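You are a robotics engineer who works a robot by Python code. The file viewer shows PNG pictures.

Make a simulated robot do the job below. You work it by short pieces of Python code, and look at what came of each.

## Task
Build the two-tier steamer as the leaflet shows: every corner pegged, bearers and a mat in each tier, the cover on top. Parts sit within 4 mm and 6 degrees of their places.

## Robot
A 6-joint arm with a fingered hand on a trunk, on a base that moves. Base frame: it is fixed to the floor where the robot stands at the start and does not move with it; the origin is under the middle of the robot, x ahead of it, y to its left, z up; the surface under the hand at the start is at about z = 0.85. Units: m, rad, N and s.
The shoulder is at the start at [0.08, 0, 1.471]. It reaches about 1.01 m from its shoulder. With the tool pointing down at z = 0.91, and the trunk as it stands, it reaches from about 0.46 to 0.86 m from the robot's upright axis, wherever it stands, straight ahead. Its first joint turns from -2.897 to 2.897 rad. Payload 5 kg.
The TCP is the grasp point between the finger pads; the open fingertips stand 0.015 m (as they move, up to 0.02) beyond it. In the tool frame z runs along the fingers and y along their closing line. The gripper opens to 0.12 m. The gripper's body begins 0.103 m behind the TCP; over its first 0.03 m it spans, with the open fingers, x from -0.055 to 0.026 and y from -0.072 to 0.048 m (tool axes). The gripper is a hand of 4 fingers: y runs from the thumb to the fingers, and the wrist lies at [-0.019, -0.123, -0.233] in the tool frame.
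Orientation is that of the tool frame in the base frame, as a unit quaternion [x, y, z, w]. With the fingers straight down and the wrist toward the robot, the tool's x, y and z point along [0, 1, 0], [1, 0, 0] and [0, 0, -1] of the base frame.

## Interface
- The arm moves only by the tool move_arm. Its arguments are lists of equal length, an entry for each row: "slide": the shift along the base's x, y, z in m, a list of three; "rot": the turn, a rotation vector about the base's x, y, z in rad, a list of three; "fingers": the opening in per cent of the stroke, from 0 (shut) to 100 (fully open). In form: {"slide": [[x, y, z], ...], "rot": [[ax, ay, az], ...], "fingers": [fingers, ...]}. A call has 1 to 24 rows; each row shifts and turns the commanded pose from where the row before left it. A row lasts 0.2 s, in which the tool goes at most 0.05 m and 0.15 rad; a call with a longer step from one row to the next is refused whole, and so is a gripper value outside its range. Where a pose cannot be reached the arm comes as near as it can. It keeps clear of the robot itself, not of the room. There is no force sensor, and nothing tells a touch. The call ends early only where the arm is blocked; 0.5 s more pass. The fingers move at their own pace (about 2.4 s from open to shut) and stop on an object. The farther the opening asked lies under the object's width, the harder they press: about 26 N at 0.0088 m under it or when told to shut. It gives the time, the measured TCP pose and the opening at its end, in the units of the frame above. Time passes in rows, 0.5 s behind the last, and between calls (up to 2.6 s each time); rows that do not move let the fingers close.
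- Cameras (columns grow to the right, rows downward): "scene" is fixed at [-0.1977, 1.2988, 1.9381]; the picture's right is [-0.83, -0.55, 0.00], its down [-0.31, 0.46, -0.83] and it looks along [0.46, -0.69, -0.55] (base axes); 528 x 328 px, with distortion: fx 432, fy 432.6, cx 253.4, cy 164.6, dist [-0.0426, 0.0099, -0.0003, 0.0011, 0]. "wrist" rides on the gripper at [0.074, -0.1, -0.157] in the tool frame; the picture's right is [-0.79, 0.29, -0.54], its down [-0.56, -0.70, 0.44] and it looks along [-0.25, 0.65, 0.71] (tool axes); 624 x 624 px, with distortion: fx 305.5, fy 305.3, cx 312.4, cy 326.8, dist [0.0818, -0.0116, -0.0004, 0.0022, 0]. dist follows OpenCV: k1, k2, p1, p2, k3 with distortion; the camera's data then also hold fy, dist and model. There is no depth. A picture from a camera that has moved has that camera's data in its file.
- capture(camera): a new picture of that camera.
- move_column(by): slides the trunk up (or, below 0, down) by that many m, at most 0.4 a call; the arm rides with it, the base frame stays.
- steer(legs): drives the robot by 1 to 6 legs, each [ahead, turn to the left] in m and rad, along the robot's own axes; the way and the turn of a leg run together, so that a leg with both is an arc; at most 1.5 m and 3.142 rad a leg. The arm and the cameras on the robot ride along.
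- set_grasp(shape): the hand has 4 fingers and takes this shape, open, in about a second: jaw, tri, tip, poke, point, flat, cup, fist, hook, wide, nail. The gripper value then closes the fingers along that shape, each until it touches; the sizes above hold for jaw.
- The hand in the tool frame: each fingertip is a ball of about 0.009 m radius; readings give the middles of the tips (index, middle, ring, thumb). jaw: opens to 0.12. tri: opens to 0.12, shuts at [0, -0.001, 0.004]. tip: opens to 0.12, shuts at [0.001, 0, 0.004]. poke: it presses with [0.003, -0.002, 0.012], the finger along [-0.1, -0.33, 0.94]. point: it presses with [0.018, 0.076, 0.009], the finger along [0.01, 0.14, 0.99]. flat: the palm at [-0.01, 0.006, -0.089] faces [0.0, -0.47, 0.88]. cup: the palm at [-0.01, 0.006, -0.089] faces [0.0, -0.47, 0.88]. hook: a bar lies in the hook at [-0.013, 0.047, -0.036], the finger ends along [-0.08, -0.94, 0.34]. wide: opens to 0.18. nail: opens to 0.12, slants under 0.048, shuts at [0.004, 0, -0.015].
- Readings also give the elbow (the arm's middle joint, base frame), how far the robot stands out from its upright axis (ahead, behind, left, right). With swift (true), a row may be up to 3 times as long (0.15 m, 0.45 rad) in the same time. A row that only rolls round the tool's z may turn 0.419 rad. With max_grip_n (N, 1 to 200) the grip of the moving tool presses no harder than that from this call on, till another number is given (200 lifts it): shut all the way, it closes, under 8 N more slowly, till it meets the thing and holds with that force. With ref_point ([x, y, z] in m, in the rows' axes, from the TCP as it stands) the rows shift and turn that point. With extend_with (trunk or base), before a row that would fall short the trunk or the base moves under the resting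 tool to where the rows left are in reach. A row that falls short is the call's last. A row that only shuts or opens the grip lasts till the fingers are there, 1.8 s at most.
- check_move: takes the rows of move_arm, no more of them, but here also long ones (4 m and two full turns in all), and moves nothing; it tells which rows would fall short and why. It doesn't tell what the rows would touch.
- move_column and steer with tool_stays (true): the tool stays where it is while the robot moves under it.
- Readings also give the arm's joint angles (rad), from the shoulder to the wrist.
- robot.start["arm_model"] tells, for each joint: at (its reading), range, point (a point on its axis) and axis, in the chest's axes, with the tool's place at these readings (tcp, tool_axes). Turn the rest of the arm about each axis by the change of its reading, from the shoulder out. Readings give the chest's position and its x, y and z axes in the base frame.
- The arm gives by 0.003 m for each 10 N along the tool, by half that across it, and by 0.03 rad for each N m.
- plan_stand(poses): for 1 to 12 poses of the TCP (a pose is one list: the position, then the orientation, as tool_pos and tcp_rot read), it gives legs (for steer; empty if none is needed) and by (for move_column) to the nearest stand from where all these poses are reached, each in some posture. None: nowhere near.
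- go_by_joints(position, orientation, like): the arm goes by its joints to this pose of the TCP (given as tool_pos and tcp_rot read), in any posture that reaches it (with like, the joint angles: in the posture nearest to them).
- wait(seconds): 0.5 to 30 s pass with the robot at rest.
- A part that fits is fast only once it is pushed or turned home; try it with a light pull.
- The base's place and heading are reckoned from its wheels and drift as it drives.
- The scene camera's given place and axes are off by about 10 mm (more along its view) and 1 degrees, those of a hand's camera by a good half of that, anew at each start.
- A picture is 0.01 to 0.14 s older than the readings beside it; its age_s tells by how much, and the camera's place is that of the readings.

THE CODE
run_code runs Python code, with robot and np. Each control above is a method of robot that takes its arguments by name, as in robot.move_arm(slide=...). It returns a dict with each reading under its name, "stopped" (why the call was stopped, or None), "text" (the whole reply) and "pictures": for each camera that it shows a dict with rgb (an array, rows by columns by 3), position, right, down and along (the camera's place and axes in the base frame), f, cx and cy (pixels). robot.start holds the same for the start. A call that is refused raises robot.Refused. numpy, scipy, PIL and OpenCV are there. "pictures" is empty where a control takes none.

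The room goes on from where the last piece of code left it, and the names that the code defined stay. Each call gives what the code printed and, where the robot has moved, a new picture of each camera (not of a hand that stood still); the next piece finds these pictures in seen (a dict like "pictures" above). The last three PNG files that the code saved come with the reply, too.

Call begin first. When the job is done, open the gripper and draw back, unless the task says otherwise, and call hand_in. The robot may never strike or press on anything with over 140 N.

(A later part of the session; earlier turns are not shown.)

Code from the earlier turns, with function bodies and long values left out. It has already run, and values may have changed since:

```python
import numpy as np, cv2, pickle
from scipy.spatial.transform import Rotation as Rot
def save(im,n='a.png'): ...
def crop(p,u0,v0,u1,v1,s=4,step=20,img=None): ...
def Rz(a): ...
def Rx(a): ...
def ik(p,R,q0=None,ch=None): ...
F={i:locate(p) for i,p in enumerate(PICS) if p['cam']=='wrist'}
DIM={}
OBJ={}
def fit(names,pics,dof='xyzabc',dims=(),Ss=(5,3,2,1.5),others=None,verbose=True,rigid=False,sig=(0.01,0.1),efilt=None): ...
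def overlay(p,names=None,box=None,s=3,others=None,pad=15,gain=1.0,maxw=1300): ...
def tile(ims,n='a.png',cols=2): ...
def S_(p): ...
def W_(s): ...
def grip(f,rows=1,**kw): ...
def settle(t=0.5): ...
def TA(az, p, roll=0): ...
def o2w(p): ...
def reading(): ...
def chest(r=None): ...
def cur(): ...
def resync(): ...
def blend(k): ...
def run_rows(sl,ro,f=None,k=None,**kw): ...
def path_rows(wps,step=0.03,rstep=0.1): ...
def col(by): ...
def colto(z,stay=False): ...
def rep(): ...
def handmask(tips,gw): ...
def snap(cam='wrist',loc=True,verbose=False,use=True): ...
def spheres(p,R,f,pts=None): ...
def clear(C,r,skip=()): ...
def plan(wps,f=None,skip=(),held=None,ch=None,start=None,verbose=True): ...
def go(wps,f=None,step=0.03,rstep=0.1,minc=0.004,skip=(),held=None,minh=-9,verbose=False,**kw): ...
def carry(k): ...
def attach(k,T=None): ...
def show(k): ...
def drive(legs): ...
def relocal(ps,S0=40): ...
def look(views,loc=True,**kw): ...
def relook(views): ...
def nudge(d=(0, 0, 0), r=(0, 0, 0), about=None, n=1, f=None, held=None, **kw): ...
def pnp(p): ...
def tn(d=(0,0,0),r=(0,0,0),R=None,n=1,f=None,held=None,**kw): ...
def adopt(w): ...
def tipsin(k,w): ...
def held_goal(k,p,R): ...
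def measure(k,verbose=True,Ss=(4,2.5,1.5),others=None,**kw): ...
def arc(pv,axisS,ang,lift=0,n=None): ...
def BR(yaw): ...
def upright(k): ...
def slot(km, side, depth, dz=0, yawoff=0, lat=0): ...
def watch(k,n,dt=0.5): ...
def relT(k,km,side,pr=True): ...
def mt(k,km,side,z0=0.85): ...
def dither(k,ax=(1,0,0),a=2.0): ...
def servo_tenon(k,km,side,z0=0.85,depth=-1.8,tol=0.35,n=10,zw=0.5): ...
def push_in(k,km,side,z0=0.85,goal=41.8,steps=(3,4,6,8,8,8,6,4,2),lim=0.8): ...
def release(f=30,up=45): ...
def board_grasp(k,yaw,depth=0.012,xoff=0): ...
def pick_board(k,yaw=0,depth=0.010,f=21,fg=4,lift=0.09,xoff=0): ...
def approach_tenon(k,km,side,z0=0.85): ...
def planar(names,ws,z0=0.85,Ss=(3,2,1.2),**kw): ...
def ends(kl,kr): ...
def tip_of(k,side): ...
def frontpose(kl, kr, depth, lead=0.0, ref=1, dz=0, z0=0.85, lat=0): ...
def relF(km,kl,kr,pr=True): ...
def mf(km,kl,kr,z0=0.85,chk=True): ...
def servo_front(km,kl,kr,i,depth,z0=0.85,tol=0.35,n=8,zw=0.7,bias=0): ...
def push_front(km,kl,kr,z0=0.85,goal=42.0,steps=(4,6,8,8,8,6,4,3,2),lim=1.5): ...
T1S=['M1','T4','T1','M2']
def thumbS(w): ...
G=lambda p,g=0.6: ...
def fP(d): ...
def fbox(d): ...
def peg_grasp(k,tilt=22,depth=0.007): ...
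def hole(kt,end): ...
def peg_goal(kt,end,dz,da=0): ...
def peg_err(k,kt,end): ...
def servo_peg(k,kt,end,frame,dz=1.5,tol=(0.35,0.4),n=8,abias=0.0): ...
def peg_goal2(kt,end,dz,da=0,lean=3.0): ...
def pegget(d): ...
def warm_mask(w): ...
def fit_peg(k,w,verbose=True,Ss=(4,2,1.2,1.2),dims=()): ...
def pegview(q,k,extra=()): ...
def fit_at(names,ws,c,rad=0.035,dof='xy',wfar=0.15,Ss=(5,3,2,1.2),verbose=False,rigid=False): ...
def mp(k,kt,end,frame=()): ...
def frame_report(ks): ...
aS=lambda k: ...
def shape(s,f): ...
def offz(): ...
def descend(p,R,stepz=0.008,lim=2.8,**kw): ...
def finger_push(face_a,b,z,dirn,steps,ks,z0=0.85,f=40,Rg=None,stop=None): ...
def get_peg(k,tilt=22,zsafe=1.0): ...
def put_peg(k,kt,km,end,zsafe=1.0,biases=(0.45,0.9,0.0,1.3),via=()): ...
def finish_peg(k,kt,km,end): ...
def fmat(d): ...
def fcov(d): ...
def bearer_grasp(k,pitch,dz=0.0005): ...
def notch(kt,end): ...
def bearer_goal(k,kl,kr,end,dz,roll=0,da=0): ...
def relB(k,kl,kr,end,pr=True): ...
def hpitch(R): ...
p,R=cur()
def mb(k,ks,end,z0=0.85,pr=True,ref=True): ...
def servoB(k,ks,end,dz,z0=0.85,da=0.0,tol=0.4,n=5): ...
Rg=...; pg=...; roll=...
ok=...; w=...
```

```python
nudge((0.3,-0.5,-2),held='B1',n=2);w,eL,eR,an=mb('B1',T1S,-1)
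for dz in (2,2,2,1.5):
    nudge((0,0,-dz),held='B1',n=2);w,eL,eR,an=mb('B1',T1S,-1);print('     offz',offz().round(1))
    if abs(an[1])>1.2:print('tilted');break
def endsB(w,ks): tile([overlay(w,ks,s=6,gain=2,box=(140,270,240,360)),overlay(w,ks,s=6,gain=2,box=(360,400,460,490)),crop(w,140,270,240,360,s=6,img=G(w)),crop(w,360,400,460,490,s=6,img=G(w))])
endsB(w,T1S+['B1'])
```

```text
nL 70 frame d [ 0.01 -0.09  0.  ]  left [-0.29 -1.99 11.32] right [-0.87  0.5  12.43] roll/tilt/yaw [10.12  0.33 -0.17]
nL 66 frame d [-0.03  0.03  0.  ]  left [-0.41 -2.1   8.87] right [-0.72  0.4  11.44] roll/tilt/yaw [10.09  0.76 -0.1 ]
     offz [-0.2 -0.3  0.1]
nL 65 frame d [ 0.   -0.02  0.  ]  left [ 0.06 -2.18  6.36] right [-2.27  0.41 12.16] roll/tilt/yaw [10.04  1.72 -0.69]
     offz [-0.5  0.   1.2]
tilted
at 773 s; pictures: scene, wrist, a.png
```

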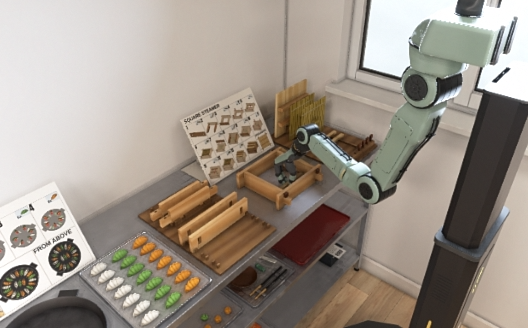

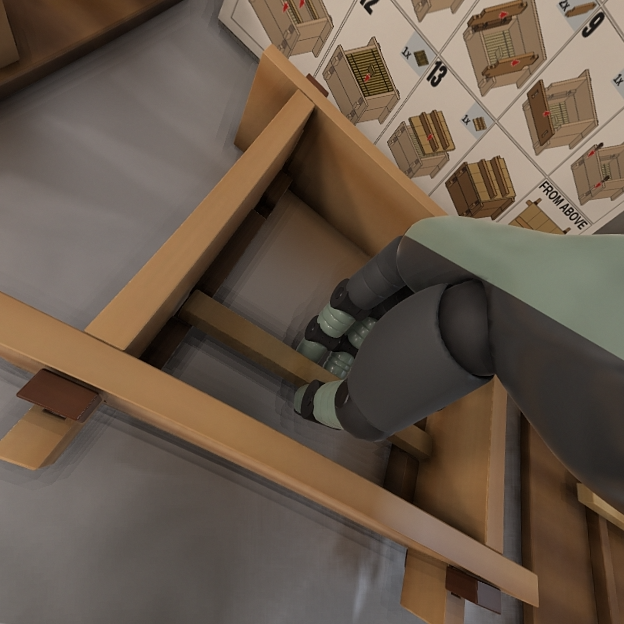

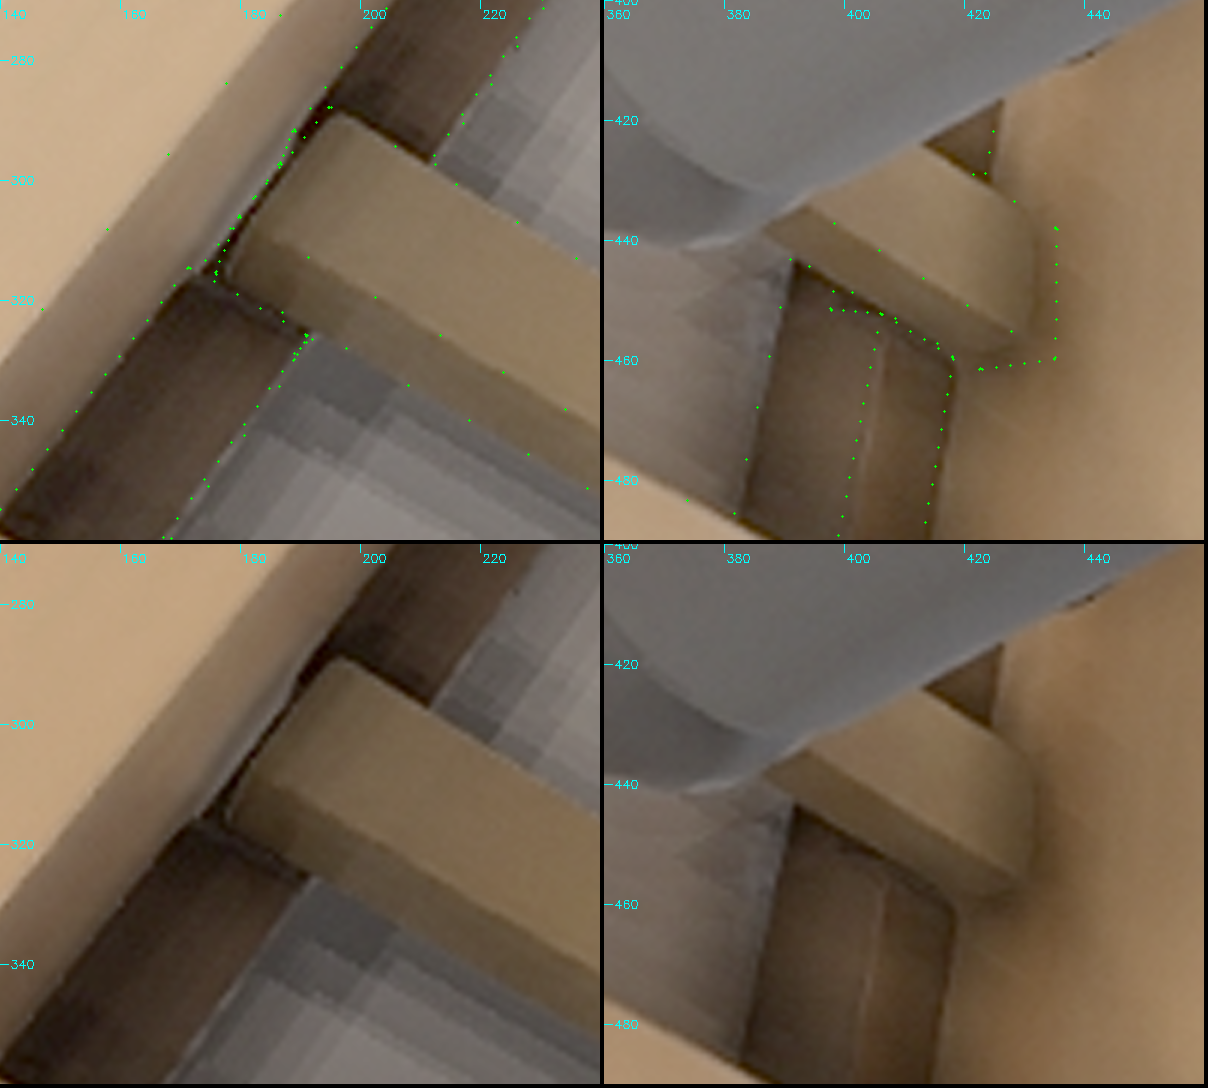

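```python
w0=F[w['id']-5];o=OBJ['B1']
o['p']=w0['T']+w0['TR']@o['hp'];o['R']=w0['TR']@o['hR'];fit('B1',[F[w['id']-5]],Ss=(6,4,2,1.2),others=[]) 
attach('B1',(w0['T'],w0['TR']));relB('B1','T4','T1',-1)
def mb2(k,ks,end,pr=True):
    settle();w=snap();adopt(w);carry(k);b=OBJ[ks[3]]['p'].copy()
    fit(ks,[w],dof='xyc',rigid=True,Ss=(4,2,1.2),verbose=False)
    if pr:print('nL',w['nL'],'frame d',(S_(OBJ[ks[3]]['p']-b)*1e3).round(2),'offz',offz().round(1),end='')
    return (w,)+relB(k,ks[1],ks[2],end,pr)
w,eL,eR,an=mb2('B1',T1S,-1);endsB(w,T1S+['B1'])
```

```text
fit n 65 med 0.07 inl 0.91 sd [0.56 0.33 1.23 1.   1.5  0.42]
  B1 S [486.1 102.3 874.3] zyx [88.53  2.04 10.03]
  left [ 1.34  0.32 11.82] right [-2.69  2.98 18.73] roll/tilt/yaw [10.03  2.04 -1.2 ]
nL 65 frame d [-0.01 -0.    0.  ] offz [-0.5  0.   1.2]  left [-0.01 -1.47  6.08] right [-2.3   1.15 12.95] roll/tilt/yaw [10.06  2.03 -0.68]
at 773 s; pictures: scene, wrist, a.png
```

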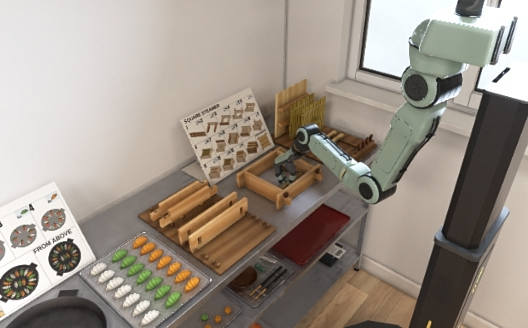

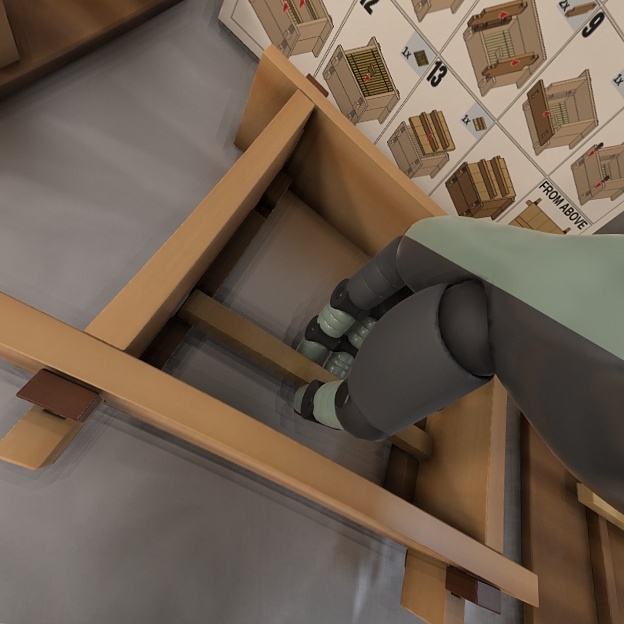

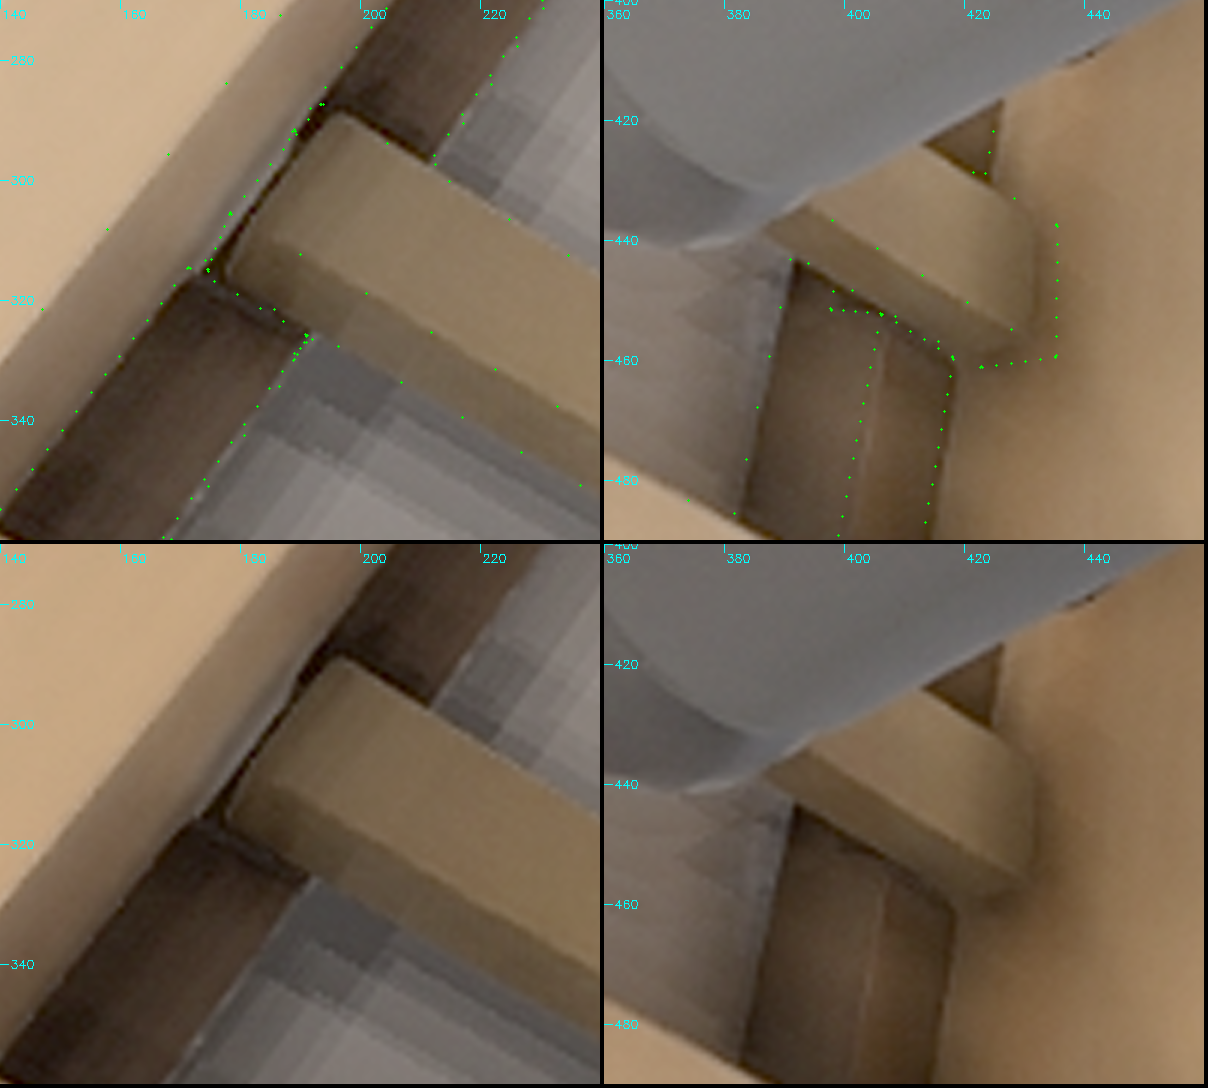

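```python
w0=F[w['id']-4];o=OBJ['B1'];g,Rg=bearer_goal('B1','T4','T1',-1,0.0128,roll=10)
o['p']=g+W_([-0.0004,0.0008,0]);o['R']=Rz(0.17)@Rg;fit('B1',[w0],Ss=(1.5,1.2),others=[],sig=(0.002,0.02));relB('B1','T4','T1',-1)
attach('B1',(w0['T'],w0['TR']))
w,eL,eR,an=mb2('B1',T1S,-1);endsB(w,T1S+['B1'])
```

```text
fit n 67 med 0.051 inl 1.0 sd [0.44 0.22 0.99 0.71 1.1  0.3 ]
  B1 S [486.4 101.5 871.7] zyx [89.85 -0.14 10.05]
  left [-0.55 -0.4  12.93] right [-0.12  2.08 12.45] roll/tilt/yaw [10.05 -0.14  0.12]
nL 65 frame d [ 0.01 -0.01  0.  ] offz [-0.5  0.   1.2]  left [-0.41 -2.81  7.32] right [ 0.04 -0.33  6.83] roll/tilt/yaw [10.06 -0.14  0.13]
at 774 s; pictures: scene, wrist, a.png
```

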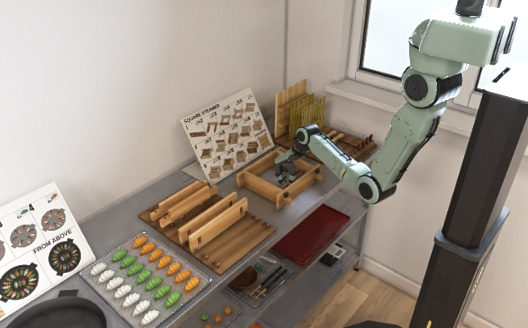

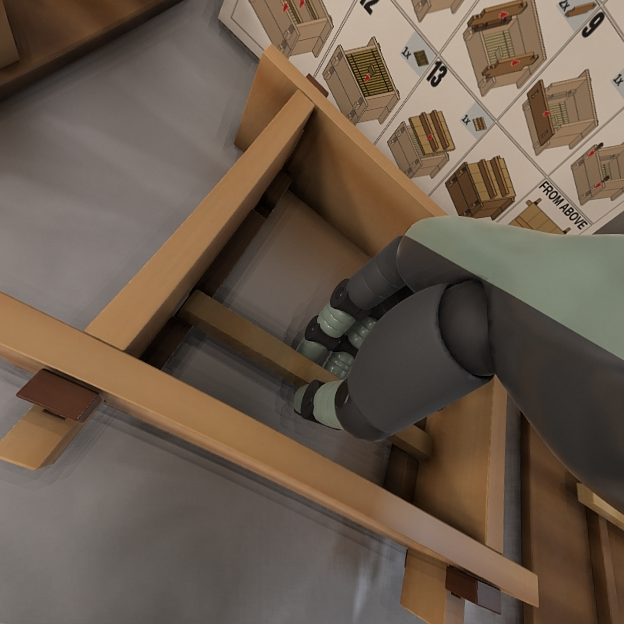

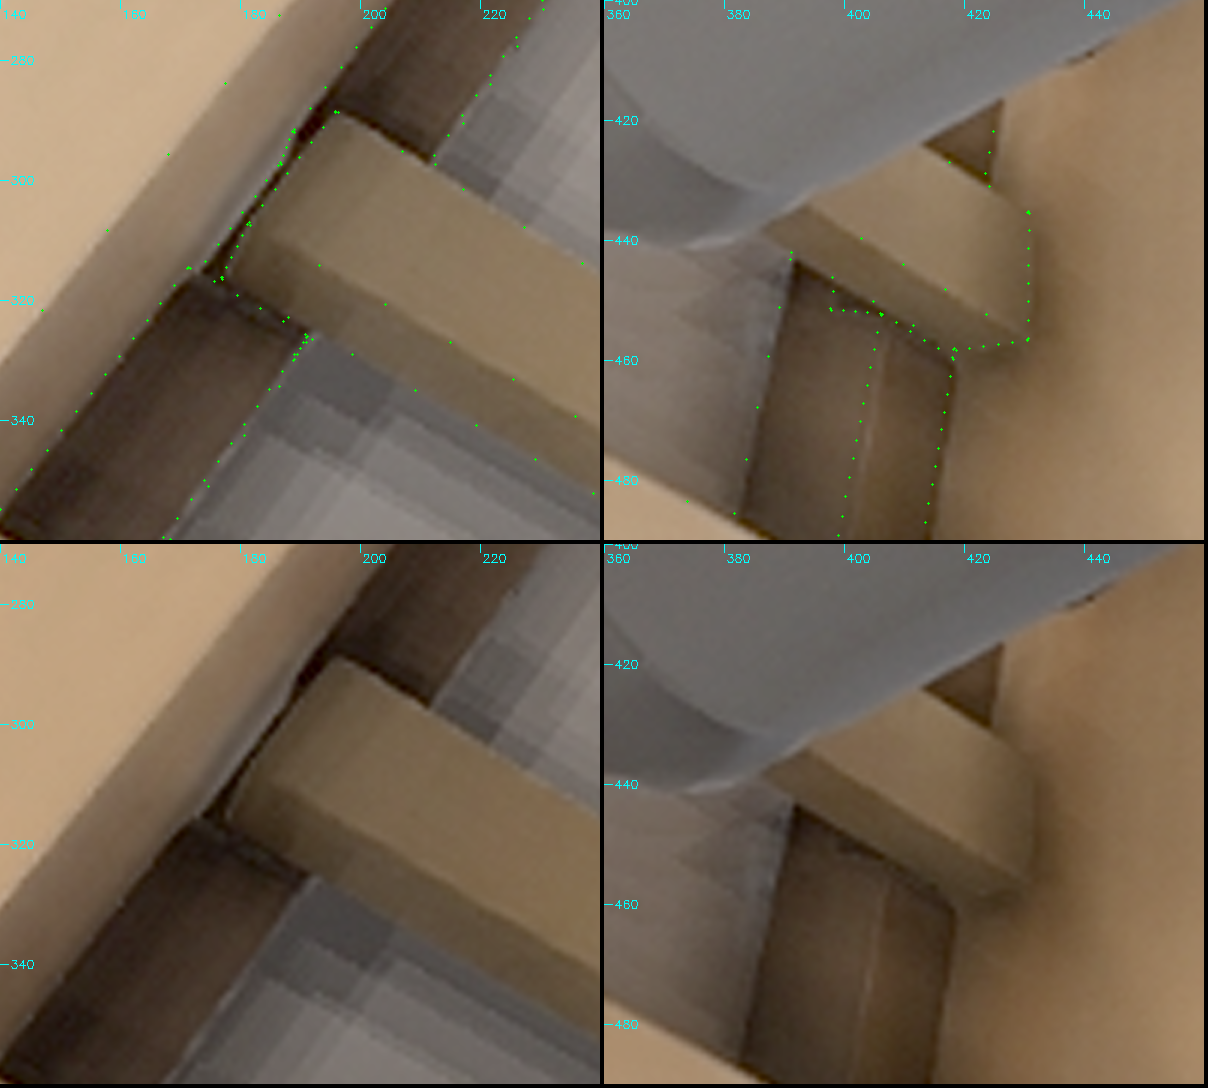

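```python
nudge((0,1.2,-1),held='B1',n=2);w,eL,eR,an=mb2('B1',T1S,-1)
nudge((0,0,-1.5),held='B1',n=2);w,eL,eR,an=mb2('B1',T1S,-1)
endsB(w,T1S+['B1'])
```

```text
nL 64 frame d [0.03 0.13 0.  ] offz [-0.5 -0.1  0.5]  left [-0.35 -1.21  6.18] right [0.15 1.26 5.73] roll/tilt/yaw [10.06 -0.13  0.14]
nL 64 frame d [-0.04 -0.04  0.  ] offz [-0.3  0.3  0.3]  left [-0.34 -1.21  5.03] right [0.13 1.27 4.55] roll/tilt/yaw [10.05 -0.14  0.14]
at 776 s; pictures: scene, wrist, a.png
```

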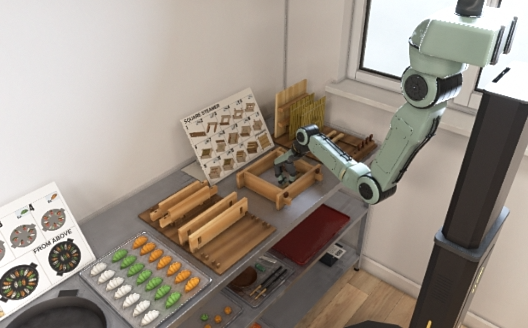

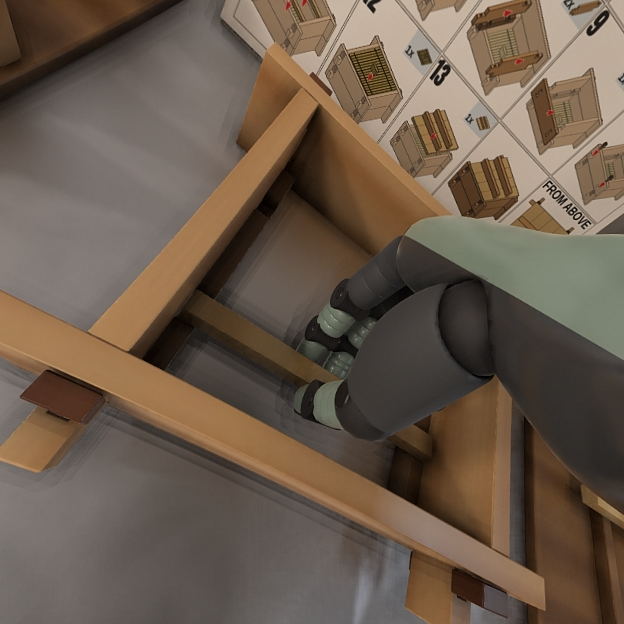

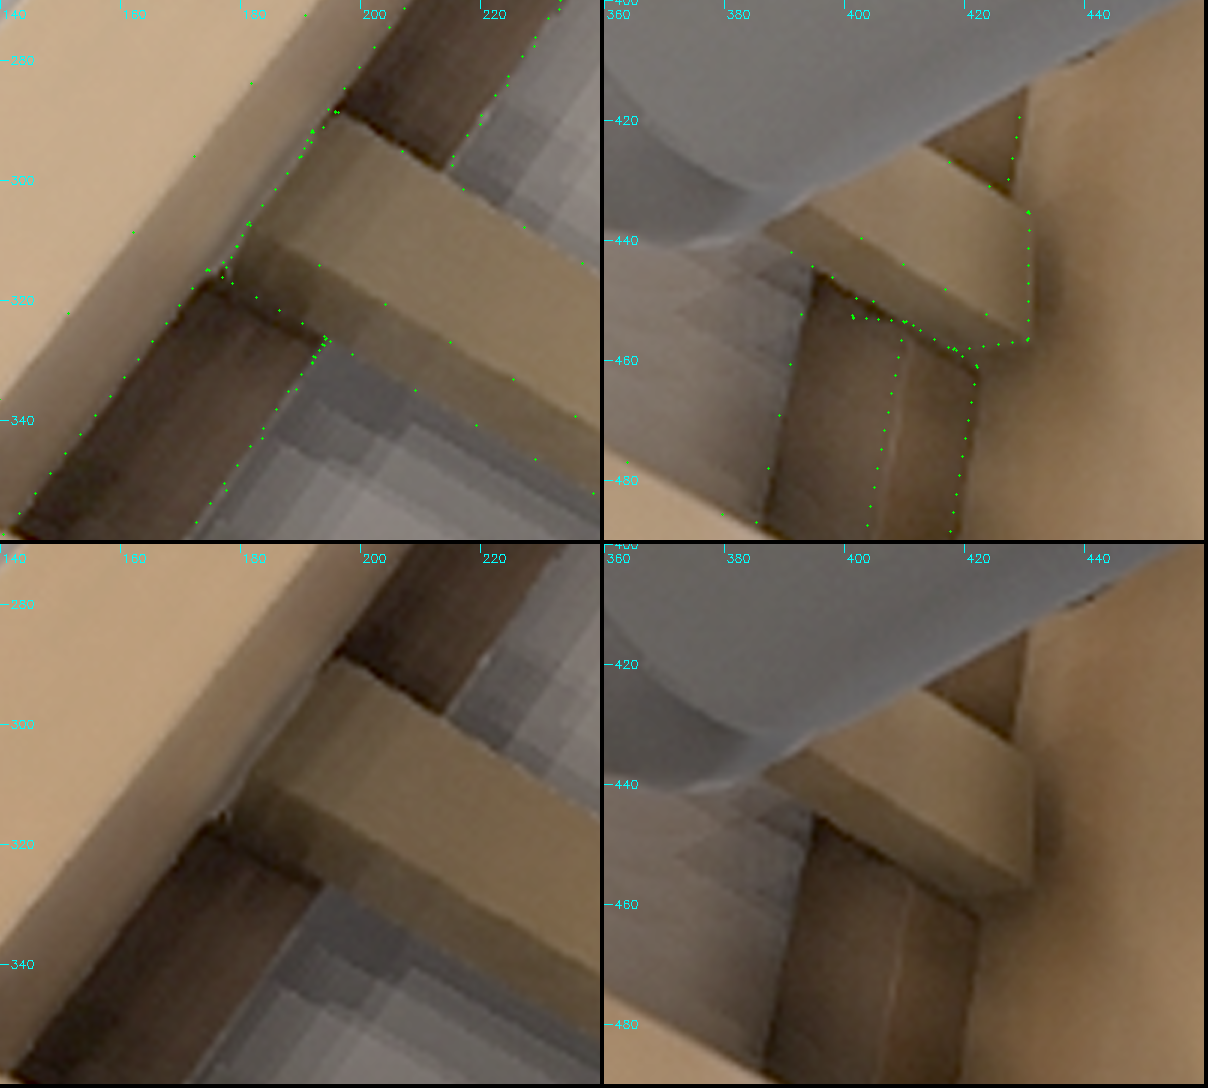

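```python
nudge((0,0,-1.5),held='B1',n=2);w,eL,eR,an=mb2('B1',T1S,-1)
run_rows(np.zeros((4,3)),np.zeros((4,3)),[10,13,16,18],k=0);grip(18,2);settle();w1=snap()
nudge((0,0,15),n=3);nudge((8,0,45),n=3);settle();w=snap();adopt(w)
OBJ['B1']['p'],OBJ['B1']['R']=bearer_goal('B1','T4','T1',-1,0)
fit(T1S,[w],dof='xyc',rigid=True,Ss=(4,2,1.2));fit('B1',[w],Ss=(3,2,1.2));relB('B1','T4','T1',-1)
endsB(w1,T1S+['B1']);save(overlay(w,T1S+['B1'],s=3,gain=1.8,box=(100,260,430,540)),'b.png')
```

```text
nL 61 frame d [0.09 0.13 0.  ] offz [0.1 0.2 0.1]  left [-0.3  -1.21  3.79] right [0.17 1.27 3.32] roll/tilt/yaw [10.04 -0.14  0.13]
fit n 547 med 0.128 inl 0.95 sd [0.05 0.06 0.02]
  M1 S [643.4  99.4 850. ] zyx [89.77  0.    0.  ]
  T4 S [537.4 205.4 850. ] zyx [179.69   0.     0.  ]
  T1 S [536.2  -4.8 850. ] zyx [-0.72  0.    0.  ]
  M2 S [432.2 101.4 850. ] zyx [89.69  0.    0.  ]
fit n 72 med 0.042 inl 1.0 sd [0.51 0.54 1.91 1.4  1.63 0.44]
  B1 S [488.  100.8 859.3] zyx [89.69  0.14 -0.33]
  left [ 1.11 -1.18  0.04] right [1.14 1.3  0.5 ] roll/tilt/yaw [-0.33  0.14  0.01]
at 782 s; pictures: scene, wrist, a.png, b.png
```

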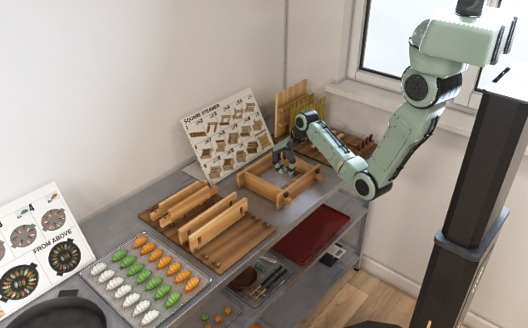

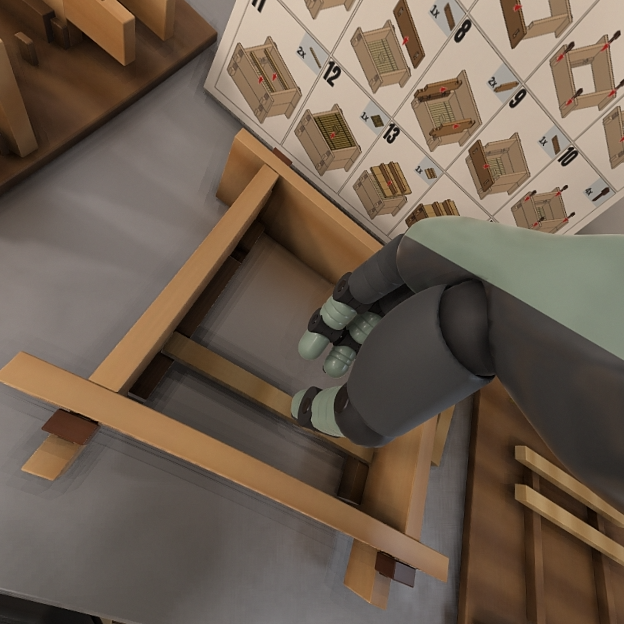

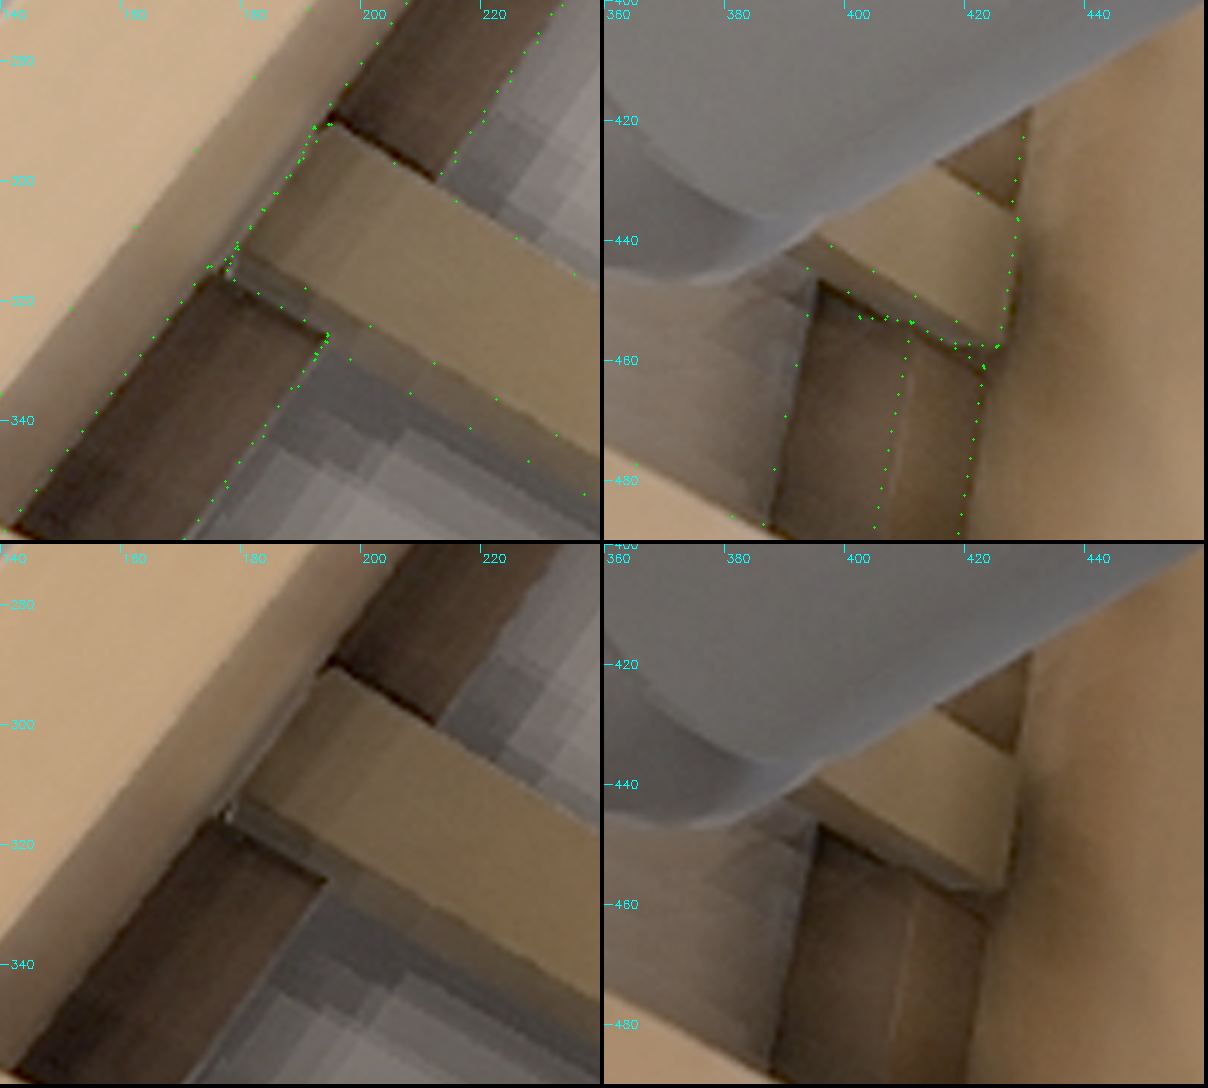

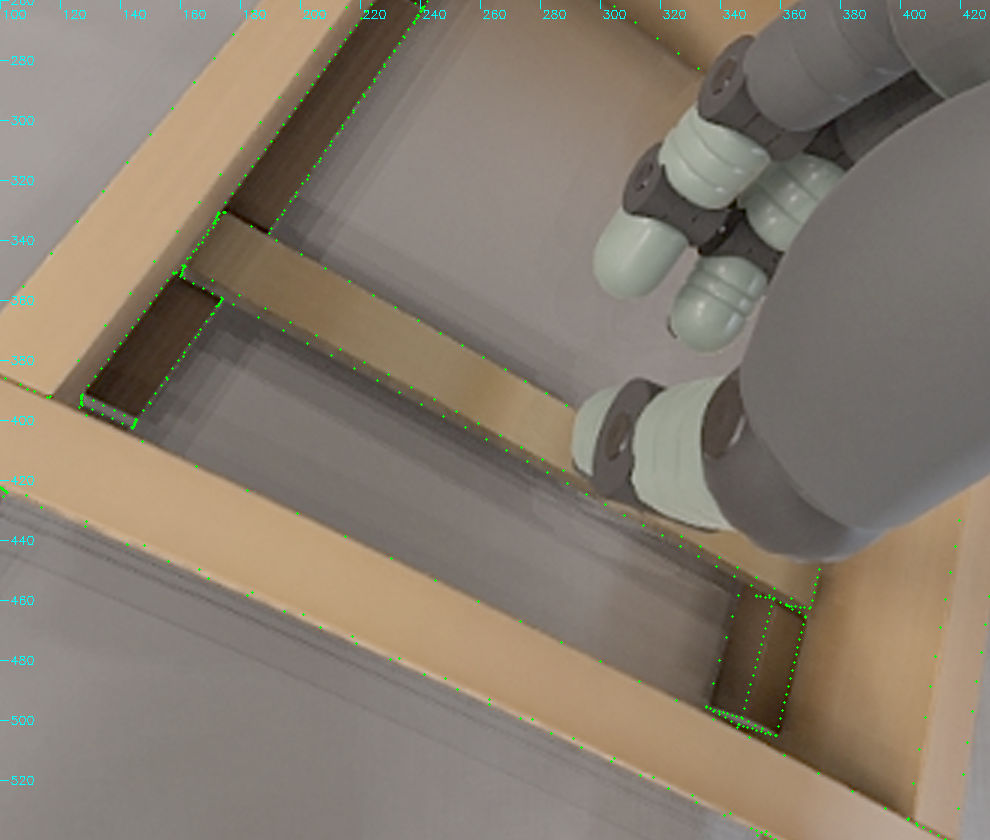

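```python
def get_bearer(k,pitch,zsafe=1.0,db=0.0,f=21):
    grip(f);gp,Rg=bearer_grasp(k,pitch,0);p,R=cur()
    go([(np.r_[p[:2],max(zsafe,p[2])],None),(np.r_[gp[:2],zsafe],Rg),(gp+[0,0,0.03],Rg)],verbose=True);settle();w=snap();adopt(w)
    fit([k],[w],dof='xyc',Ss=(4,2,1.5));gp,Rg=bearer_grasp(k,pitch,0);gp=gp+W_([0,db,0]);plan([(gp,Rg)],skip=[k])
    descend(gp,Rg,stepz=0.01);settle();w=snap();tipsin(k,w)
    grip(6);grip(6,3);settle();w=snap();attach(k,(w['T'],w['TR']));adopt(w);print(w['gw'])
    nudge((0,0,20),n=4,held=k);w=measure(k);tipsin(k,w);return w
def set_pitch_goal(k,ks,end,dz,hp):
    p,R=held_goal(k,*bearer_goal(k,ks[1],ks[2],end,dz,roll=0));roll=hp-hpitch(R)
    return held_goal(k,*bearer_goal(k,ks[1],ks[2],end,dz,roll=roll)),roll
w=get_bearer('B2',-6)
nudge((-10,0,90),n=4,held='B2')
(pg,Rg),roll=set_pitch_goal('B2',T1S,1,0.12,-10);print(roll,hpitch(Rg))
p,R=cur();go([(np.r_[p[:2],pg[2]+0.01],None),(pg,Rg)],held='B2',verbose=True)
w=measure('B2');fit(T1S,[w],dof='xyc',rigid=True,Ss=(4,2,1.2));relB('B2','T4','T1',1)
for hp in (-6,-8,-10,-12):
    (pg,Rg),roll=set_pitch_goal('B2',T1S,1,0.003,hp);print(hp,roll,clear(*spheres(pg,Rg,18)[:2],skip=['B2','table']))
save(overlay(w,T1S+['B1','B2'],s=2,gain=1.5))
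```

```text
plan [ 498.  105. 1000.] marg 0.34 dq 0.05 clear 37 ('M2', 9)
  plan [ 529. -282. 1000.] marg 0.36 dq 0.10 clear 60 ('Mat1', 8)
  plan [ 529. -282.  910.] marg 0.50 dq 0.12 clear 16 ('B2', 9)
fit n 77 med 0.079 inl 0.99 sd [0.11 0.16 0.1 ]
  B2 S [ 529.5 -282.3  870.4] zyx [90.03  0.    0.  ]
  plan [ 529. -282.  880.] marg -9.00 dq 0.45 clear 4 ('rrack', 9)
  off by [-0.6 -0.5  7.7] [-0.23  0.04 -0.1 ]
BLOCKED [-0.588  -0.5317  7.7275]
  off by [-1.5  0.6  7.3] [-0.11  0.13 -0.05]
Traceback (most recent call last):
  File "code110", line 11, in <module>
    w=get_bearer('B2',-6)
  File "code110", line 5, in get_bearer
    descend(gp,Rg,stepz=0.01);settle();w=snap();tipsin(k,w)
    ~~~~~~~^^^^^^^^^^^^^^^^^^
  File "code85", line 10, in descend
    if offz()[2]>lim: print('BLOCKED',offz());nudge((0,0,10),n=2);raise RuntimeError('blocked')
                                                                  ^^^^^^^^^^^^^^^^^^^^^^^^^^^^^
RuntimeError: blocked
at 791 s; pictures: scene, wrist
```

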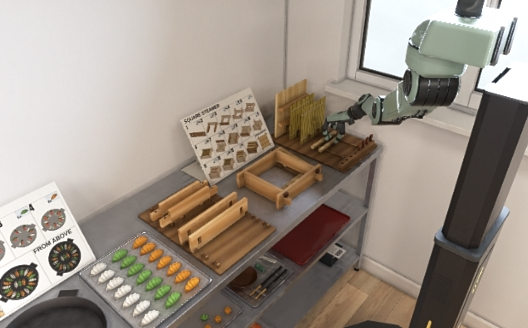

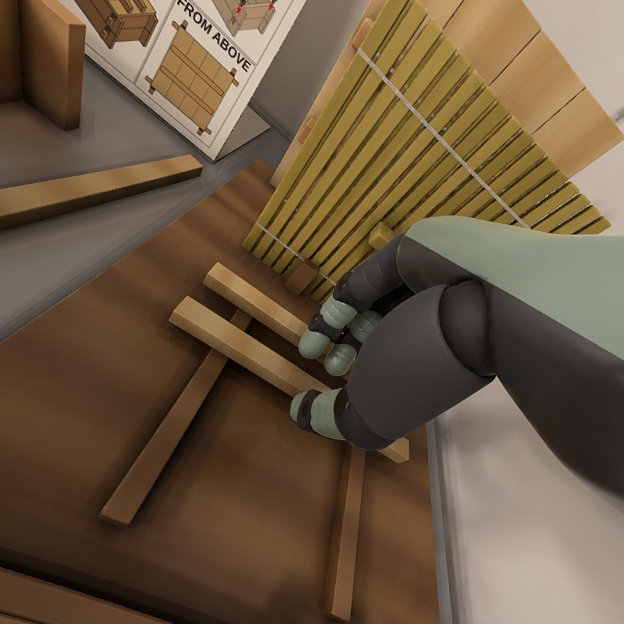

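```python
settle();resync();rep();nudge((0,0,25),n=3);rep();colto(1.43,stay=True);rep()
_descend0=descend
def descend(p,R,stepz=0.008,lim=2.8,**kw):
    q,m=ik(p,R)
    if m<0.05: raise RuntimeError('out of reach %s'%m)
    return _descend0(p,R,stepz,lim,**kw)
w=get_bearer('B2',-6,zsafe=0.93)
nudge((-10,0,90),n=4,held='B2')
for hp in (-6,-8,-10,-12):
    (pg,Rg),roll=set_pitch_goal('B2',T1S,1,0.003,hp);print(hp,roll,clear(*spheres(pg,Rg,18)[:2],skip=['B2','table']))
(pg,Rg),roll=set_pitch_goal('B2',T1S,1,0.12,-10);print(roll,hpitch(Rg))
p,R=cur();go([(np.r_[p[:2],pg[2]+0.01],None),(pg,Rg)],held='B2',verbose=True)
w=measure('B2');fit(T1S,[w],dof='xyc',rigid=True,Ss=(4,2,1.2));relB('B2','T4','T1',1)
save(overlay(w,T1S+['B1','B2'],s=2,gain=1.5))
```

```text
t 791.5 S [ 527.6 -281.6  897. ] rv [-0.1  -5.88 -0.02] w 0.0255 q [ 0.88   0.836  0.461  0.731 -0.913 -1.237] cz 1.4891 stop None
t 792.3 S [ 527.5 -282.6  922.2] rv [-0.17 -5.88 -0.01] w 0.0255 q [ 0.88   0.78   0.651  0.67  -1.014 -1.133] cz 1.4891 stop None
t 793.8 S [ 526.9 -282.3  922.6] rv [-0.15 -5.87 -0.01] w 0.0255 q [ 0.88   0.742  0.895  0.607 -1.18  -0.995] cz 1.4316 stop None
  plan [ 527. -282.  930.] marg 0.81 dq 0.02 clear 35 ('B2', 9)
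  plan [ 529. -282.  930.] marg 0.81 dq 0.01 clear 35 ('B2', 9)
  plan [ 529. -282.  910.] marg 0.80 dq 0.04 clear 16 ('B2', 9)
fit n 75 med 0.058 inl 0.88 sd [0.11 0.18 0.1 ]
  B2 S [ 529.5 -282.3  870.4] zyx [90.03  0.    0.  ]
  plan [ 529. -282.  880.] marg 0.68 dq 0.06 clear 4 ('rrack', 9)
tips in B2 [array([ 12.6, -20.5,   8.1]), array([-11.4, -22.4,   8. ]), array([-32.4,  16.1,  75.2]), array([ 0.2, 21.9,  5.3])]
0.0104
fit n 73 med 0.049 inl 0.99 sd [0.68 0.16 0.74 0.62 1.47 0.47]
  B2 S [ 528.8 -281.6  889. ] zyx [90.12 -1.14 -2.5 ]
  nL 23 in-hand change [ 0.2 -0.7  0.2] [-2.58  1.15 -0.02]
tips in B2 [array([ 11.4, -15.2,   5.9]), array([-10.6, -15.1,   6.1]), array([-31.1,   8.7,  88. ]), array([ 0.9, 14. ,  4.5])]
-6 -2.6016704355681894 (np.float64(0.00219805422544664), 'M1', 2)
-8 -4.60167043556819 (np.float64(0.004737529870543702), 'M1', 2)
-10 -6.60167043556819 (np.float64(0.007278714166946603), 'M1', 2)
-12 -8.60167043556819 (np.float64(0.009818459656488318), 'M1', 2)
-6.60167043556819 -9.998156703498273
  plan [ 519. -281.  999.] marg 0.63 dq 0.02 clear 74 ('Mat1', 2) held 48 sill
  plan [587. 101. 989.] marg 0.59 dq 0.07 clear 52 ('Mat1', 8) held 59 T1
fit n 74 med 0.07 inl 0.99 sd [0.75 0.18 0.74 0.62 1.75 0.52]
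  B2 S [586.7  99.1 978.9] zyx [90.66  1.15 -7.03]
  nL 110 in-hand change [-0.5  0.4  0.3] [-0.71 -0.99 -1.17]
fit n 371 med 0.121 inl 0.96 sd [0.18 0.07 0.05]
  M1 S [643.3  99.3 850. ] zyx [89.78  0.    0.  ]
  T4 S [537.3 205.3 850. ] zyx [179.7   0.    0. ]
  T1 S [536.1  -4.9 850. ] zyx [-0.71  0.    0.  ]
  M2 S [432.1 101.3 850. ] zyx [89.7  0.   0. ]
  left [ -1.61  -2.26 117.97] right [  1.65   0.98 121.87] roll/tilt/yaw [-7.03  1.15  0.96]
at 808 s; pictures: scene, wrist, a.png
```

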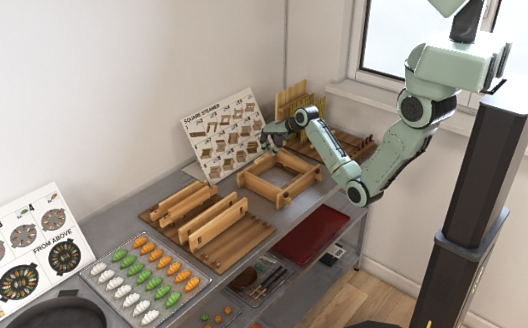

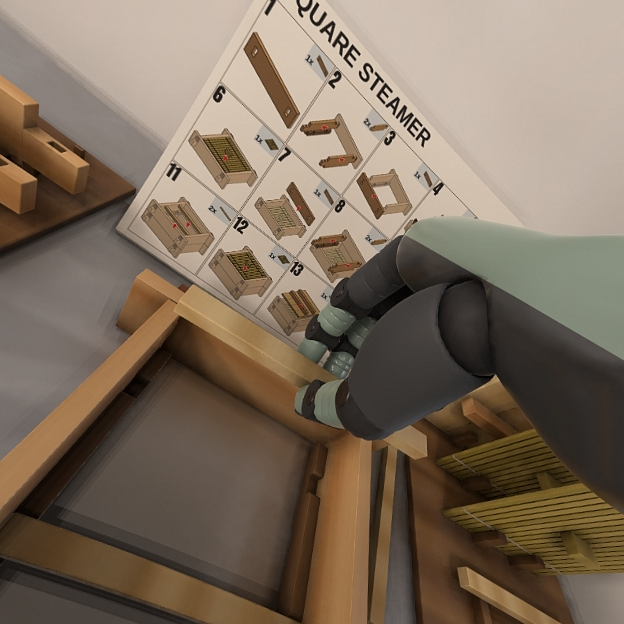

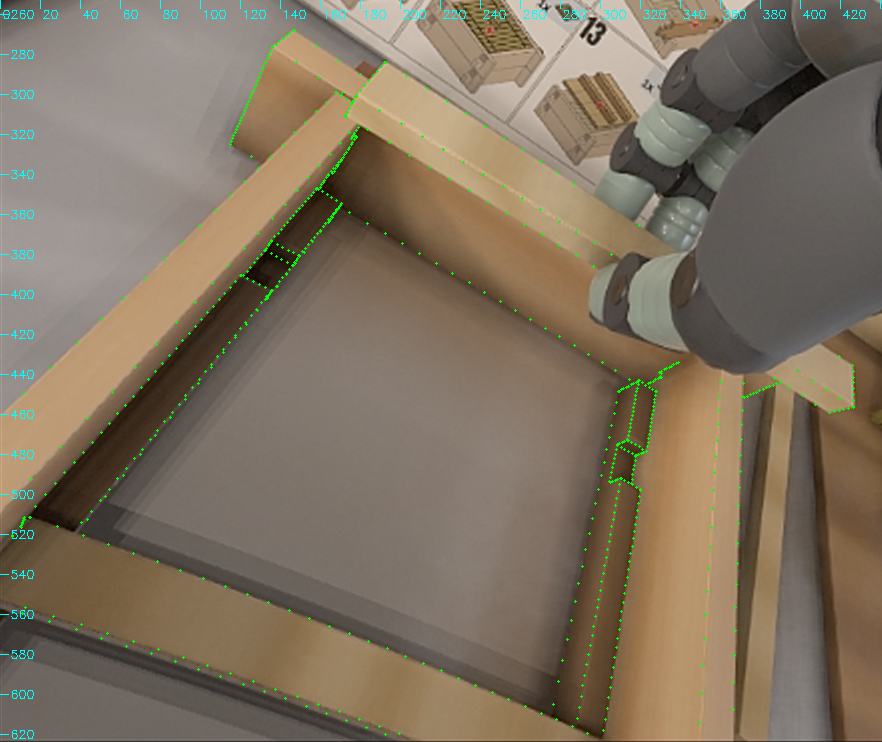

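```python
def lowerB(k,ks,end,hp,z0=0.85):
    (pg,Rg),roll=set_pitch_goal(k,ks,end,0.068,hp);go([(pg,Rg)],held=k,step=0.012,verbose=True)
    ok,w=servoB(k,ks,end,66,tol=0.5,n=4);print(ok)
    for dz in (4,5,12,15,15):
        nudge((0,0,-dz),held=k,n=max(2,int(dz/4)));w,eL,eR,an=mb(k,ks,end)
        if abs(an[1])>1.3:print('tilted');break
        e=(eL+eR)/2
        if abs(e[1])>0.6:nudge((0,-e[1]*0.8,0),held=k)
    return w
w=lowerB('B2',T1S,1,-9.5);endsB(w,T1S+['B2'])
```

```text
plan [586. 101. 937.] marg 0.73 dq 0.05 clear 31 ('M1', 0) held 7 T1
nL 109 frame d [-0.08  0.18  0.  ]  left [-0.87 -0.62 68.89] right [-0.77  2.58 68.43] roll/tilt/yaw [-6.85 -0.14  0.02]
nL 109 frame d [-0.02 -0.    0.  ]  left [ 1.65 -1.35 66.76] right [-1.21  1.88 65.46] roll/tilt/yaw [-6.95 -0.38 -0.85]
nL 110 frame d [ 0.05 -0.09  0.  ]  left [ 0.95 -1.4  67.4 ] right [-0.22  1.81 66.12] roll/tilt/yaw [-6.92 -0.38 -0.35]
nL 109 frame d [-0.07  0.03  0.  ]  left [ 0.28 -1.45 66.32] right [ 0.71  1.75 65.06] roll/tilt/yaw [-6.93 -0.37  0.12]
True
nL 108 frame d [-0.05 -0.02  0.  ]  left [ 0.26 -1.5  62.33] right [ 0.86  1.69 61.03] roll/tilt/yaw [-6.83 -0.39  0.17]
nL 111 frame d [ 0.14 -0.1   0.  ]  left [ 0.32 -2.02 56.99] right [ 0.68  1.18 55.78] roll/tilt/yaw [-6.84 -0.36  0.1 ]
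nL 115 frame d [0.   0.08 0.  ]  left [ 0.41 -2.46 45.84] right [ 1.08  0.73 44.21] roll/tilt/yaw [-6.58 -0.48  0.2 ]
nL 117 frame d [ 0.12 -0.06  0.  ]  left [-0.01 -1.47 30.3 ] right [ 0.45  1.73 28.72] roll/tilt/yaw [-6.32 -0.47  0.13]
nL 104 frame d [ 0.43 -0.12  0.  ]  left [-0.4  -0.97 15.04] right [ 0.06  2.23 13.51] roll/tilt/yaw [-6.17 -0.45  0.13]
at 821 s; pictures: scene, wrist, a.png
```

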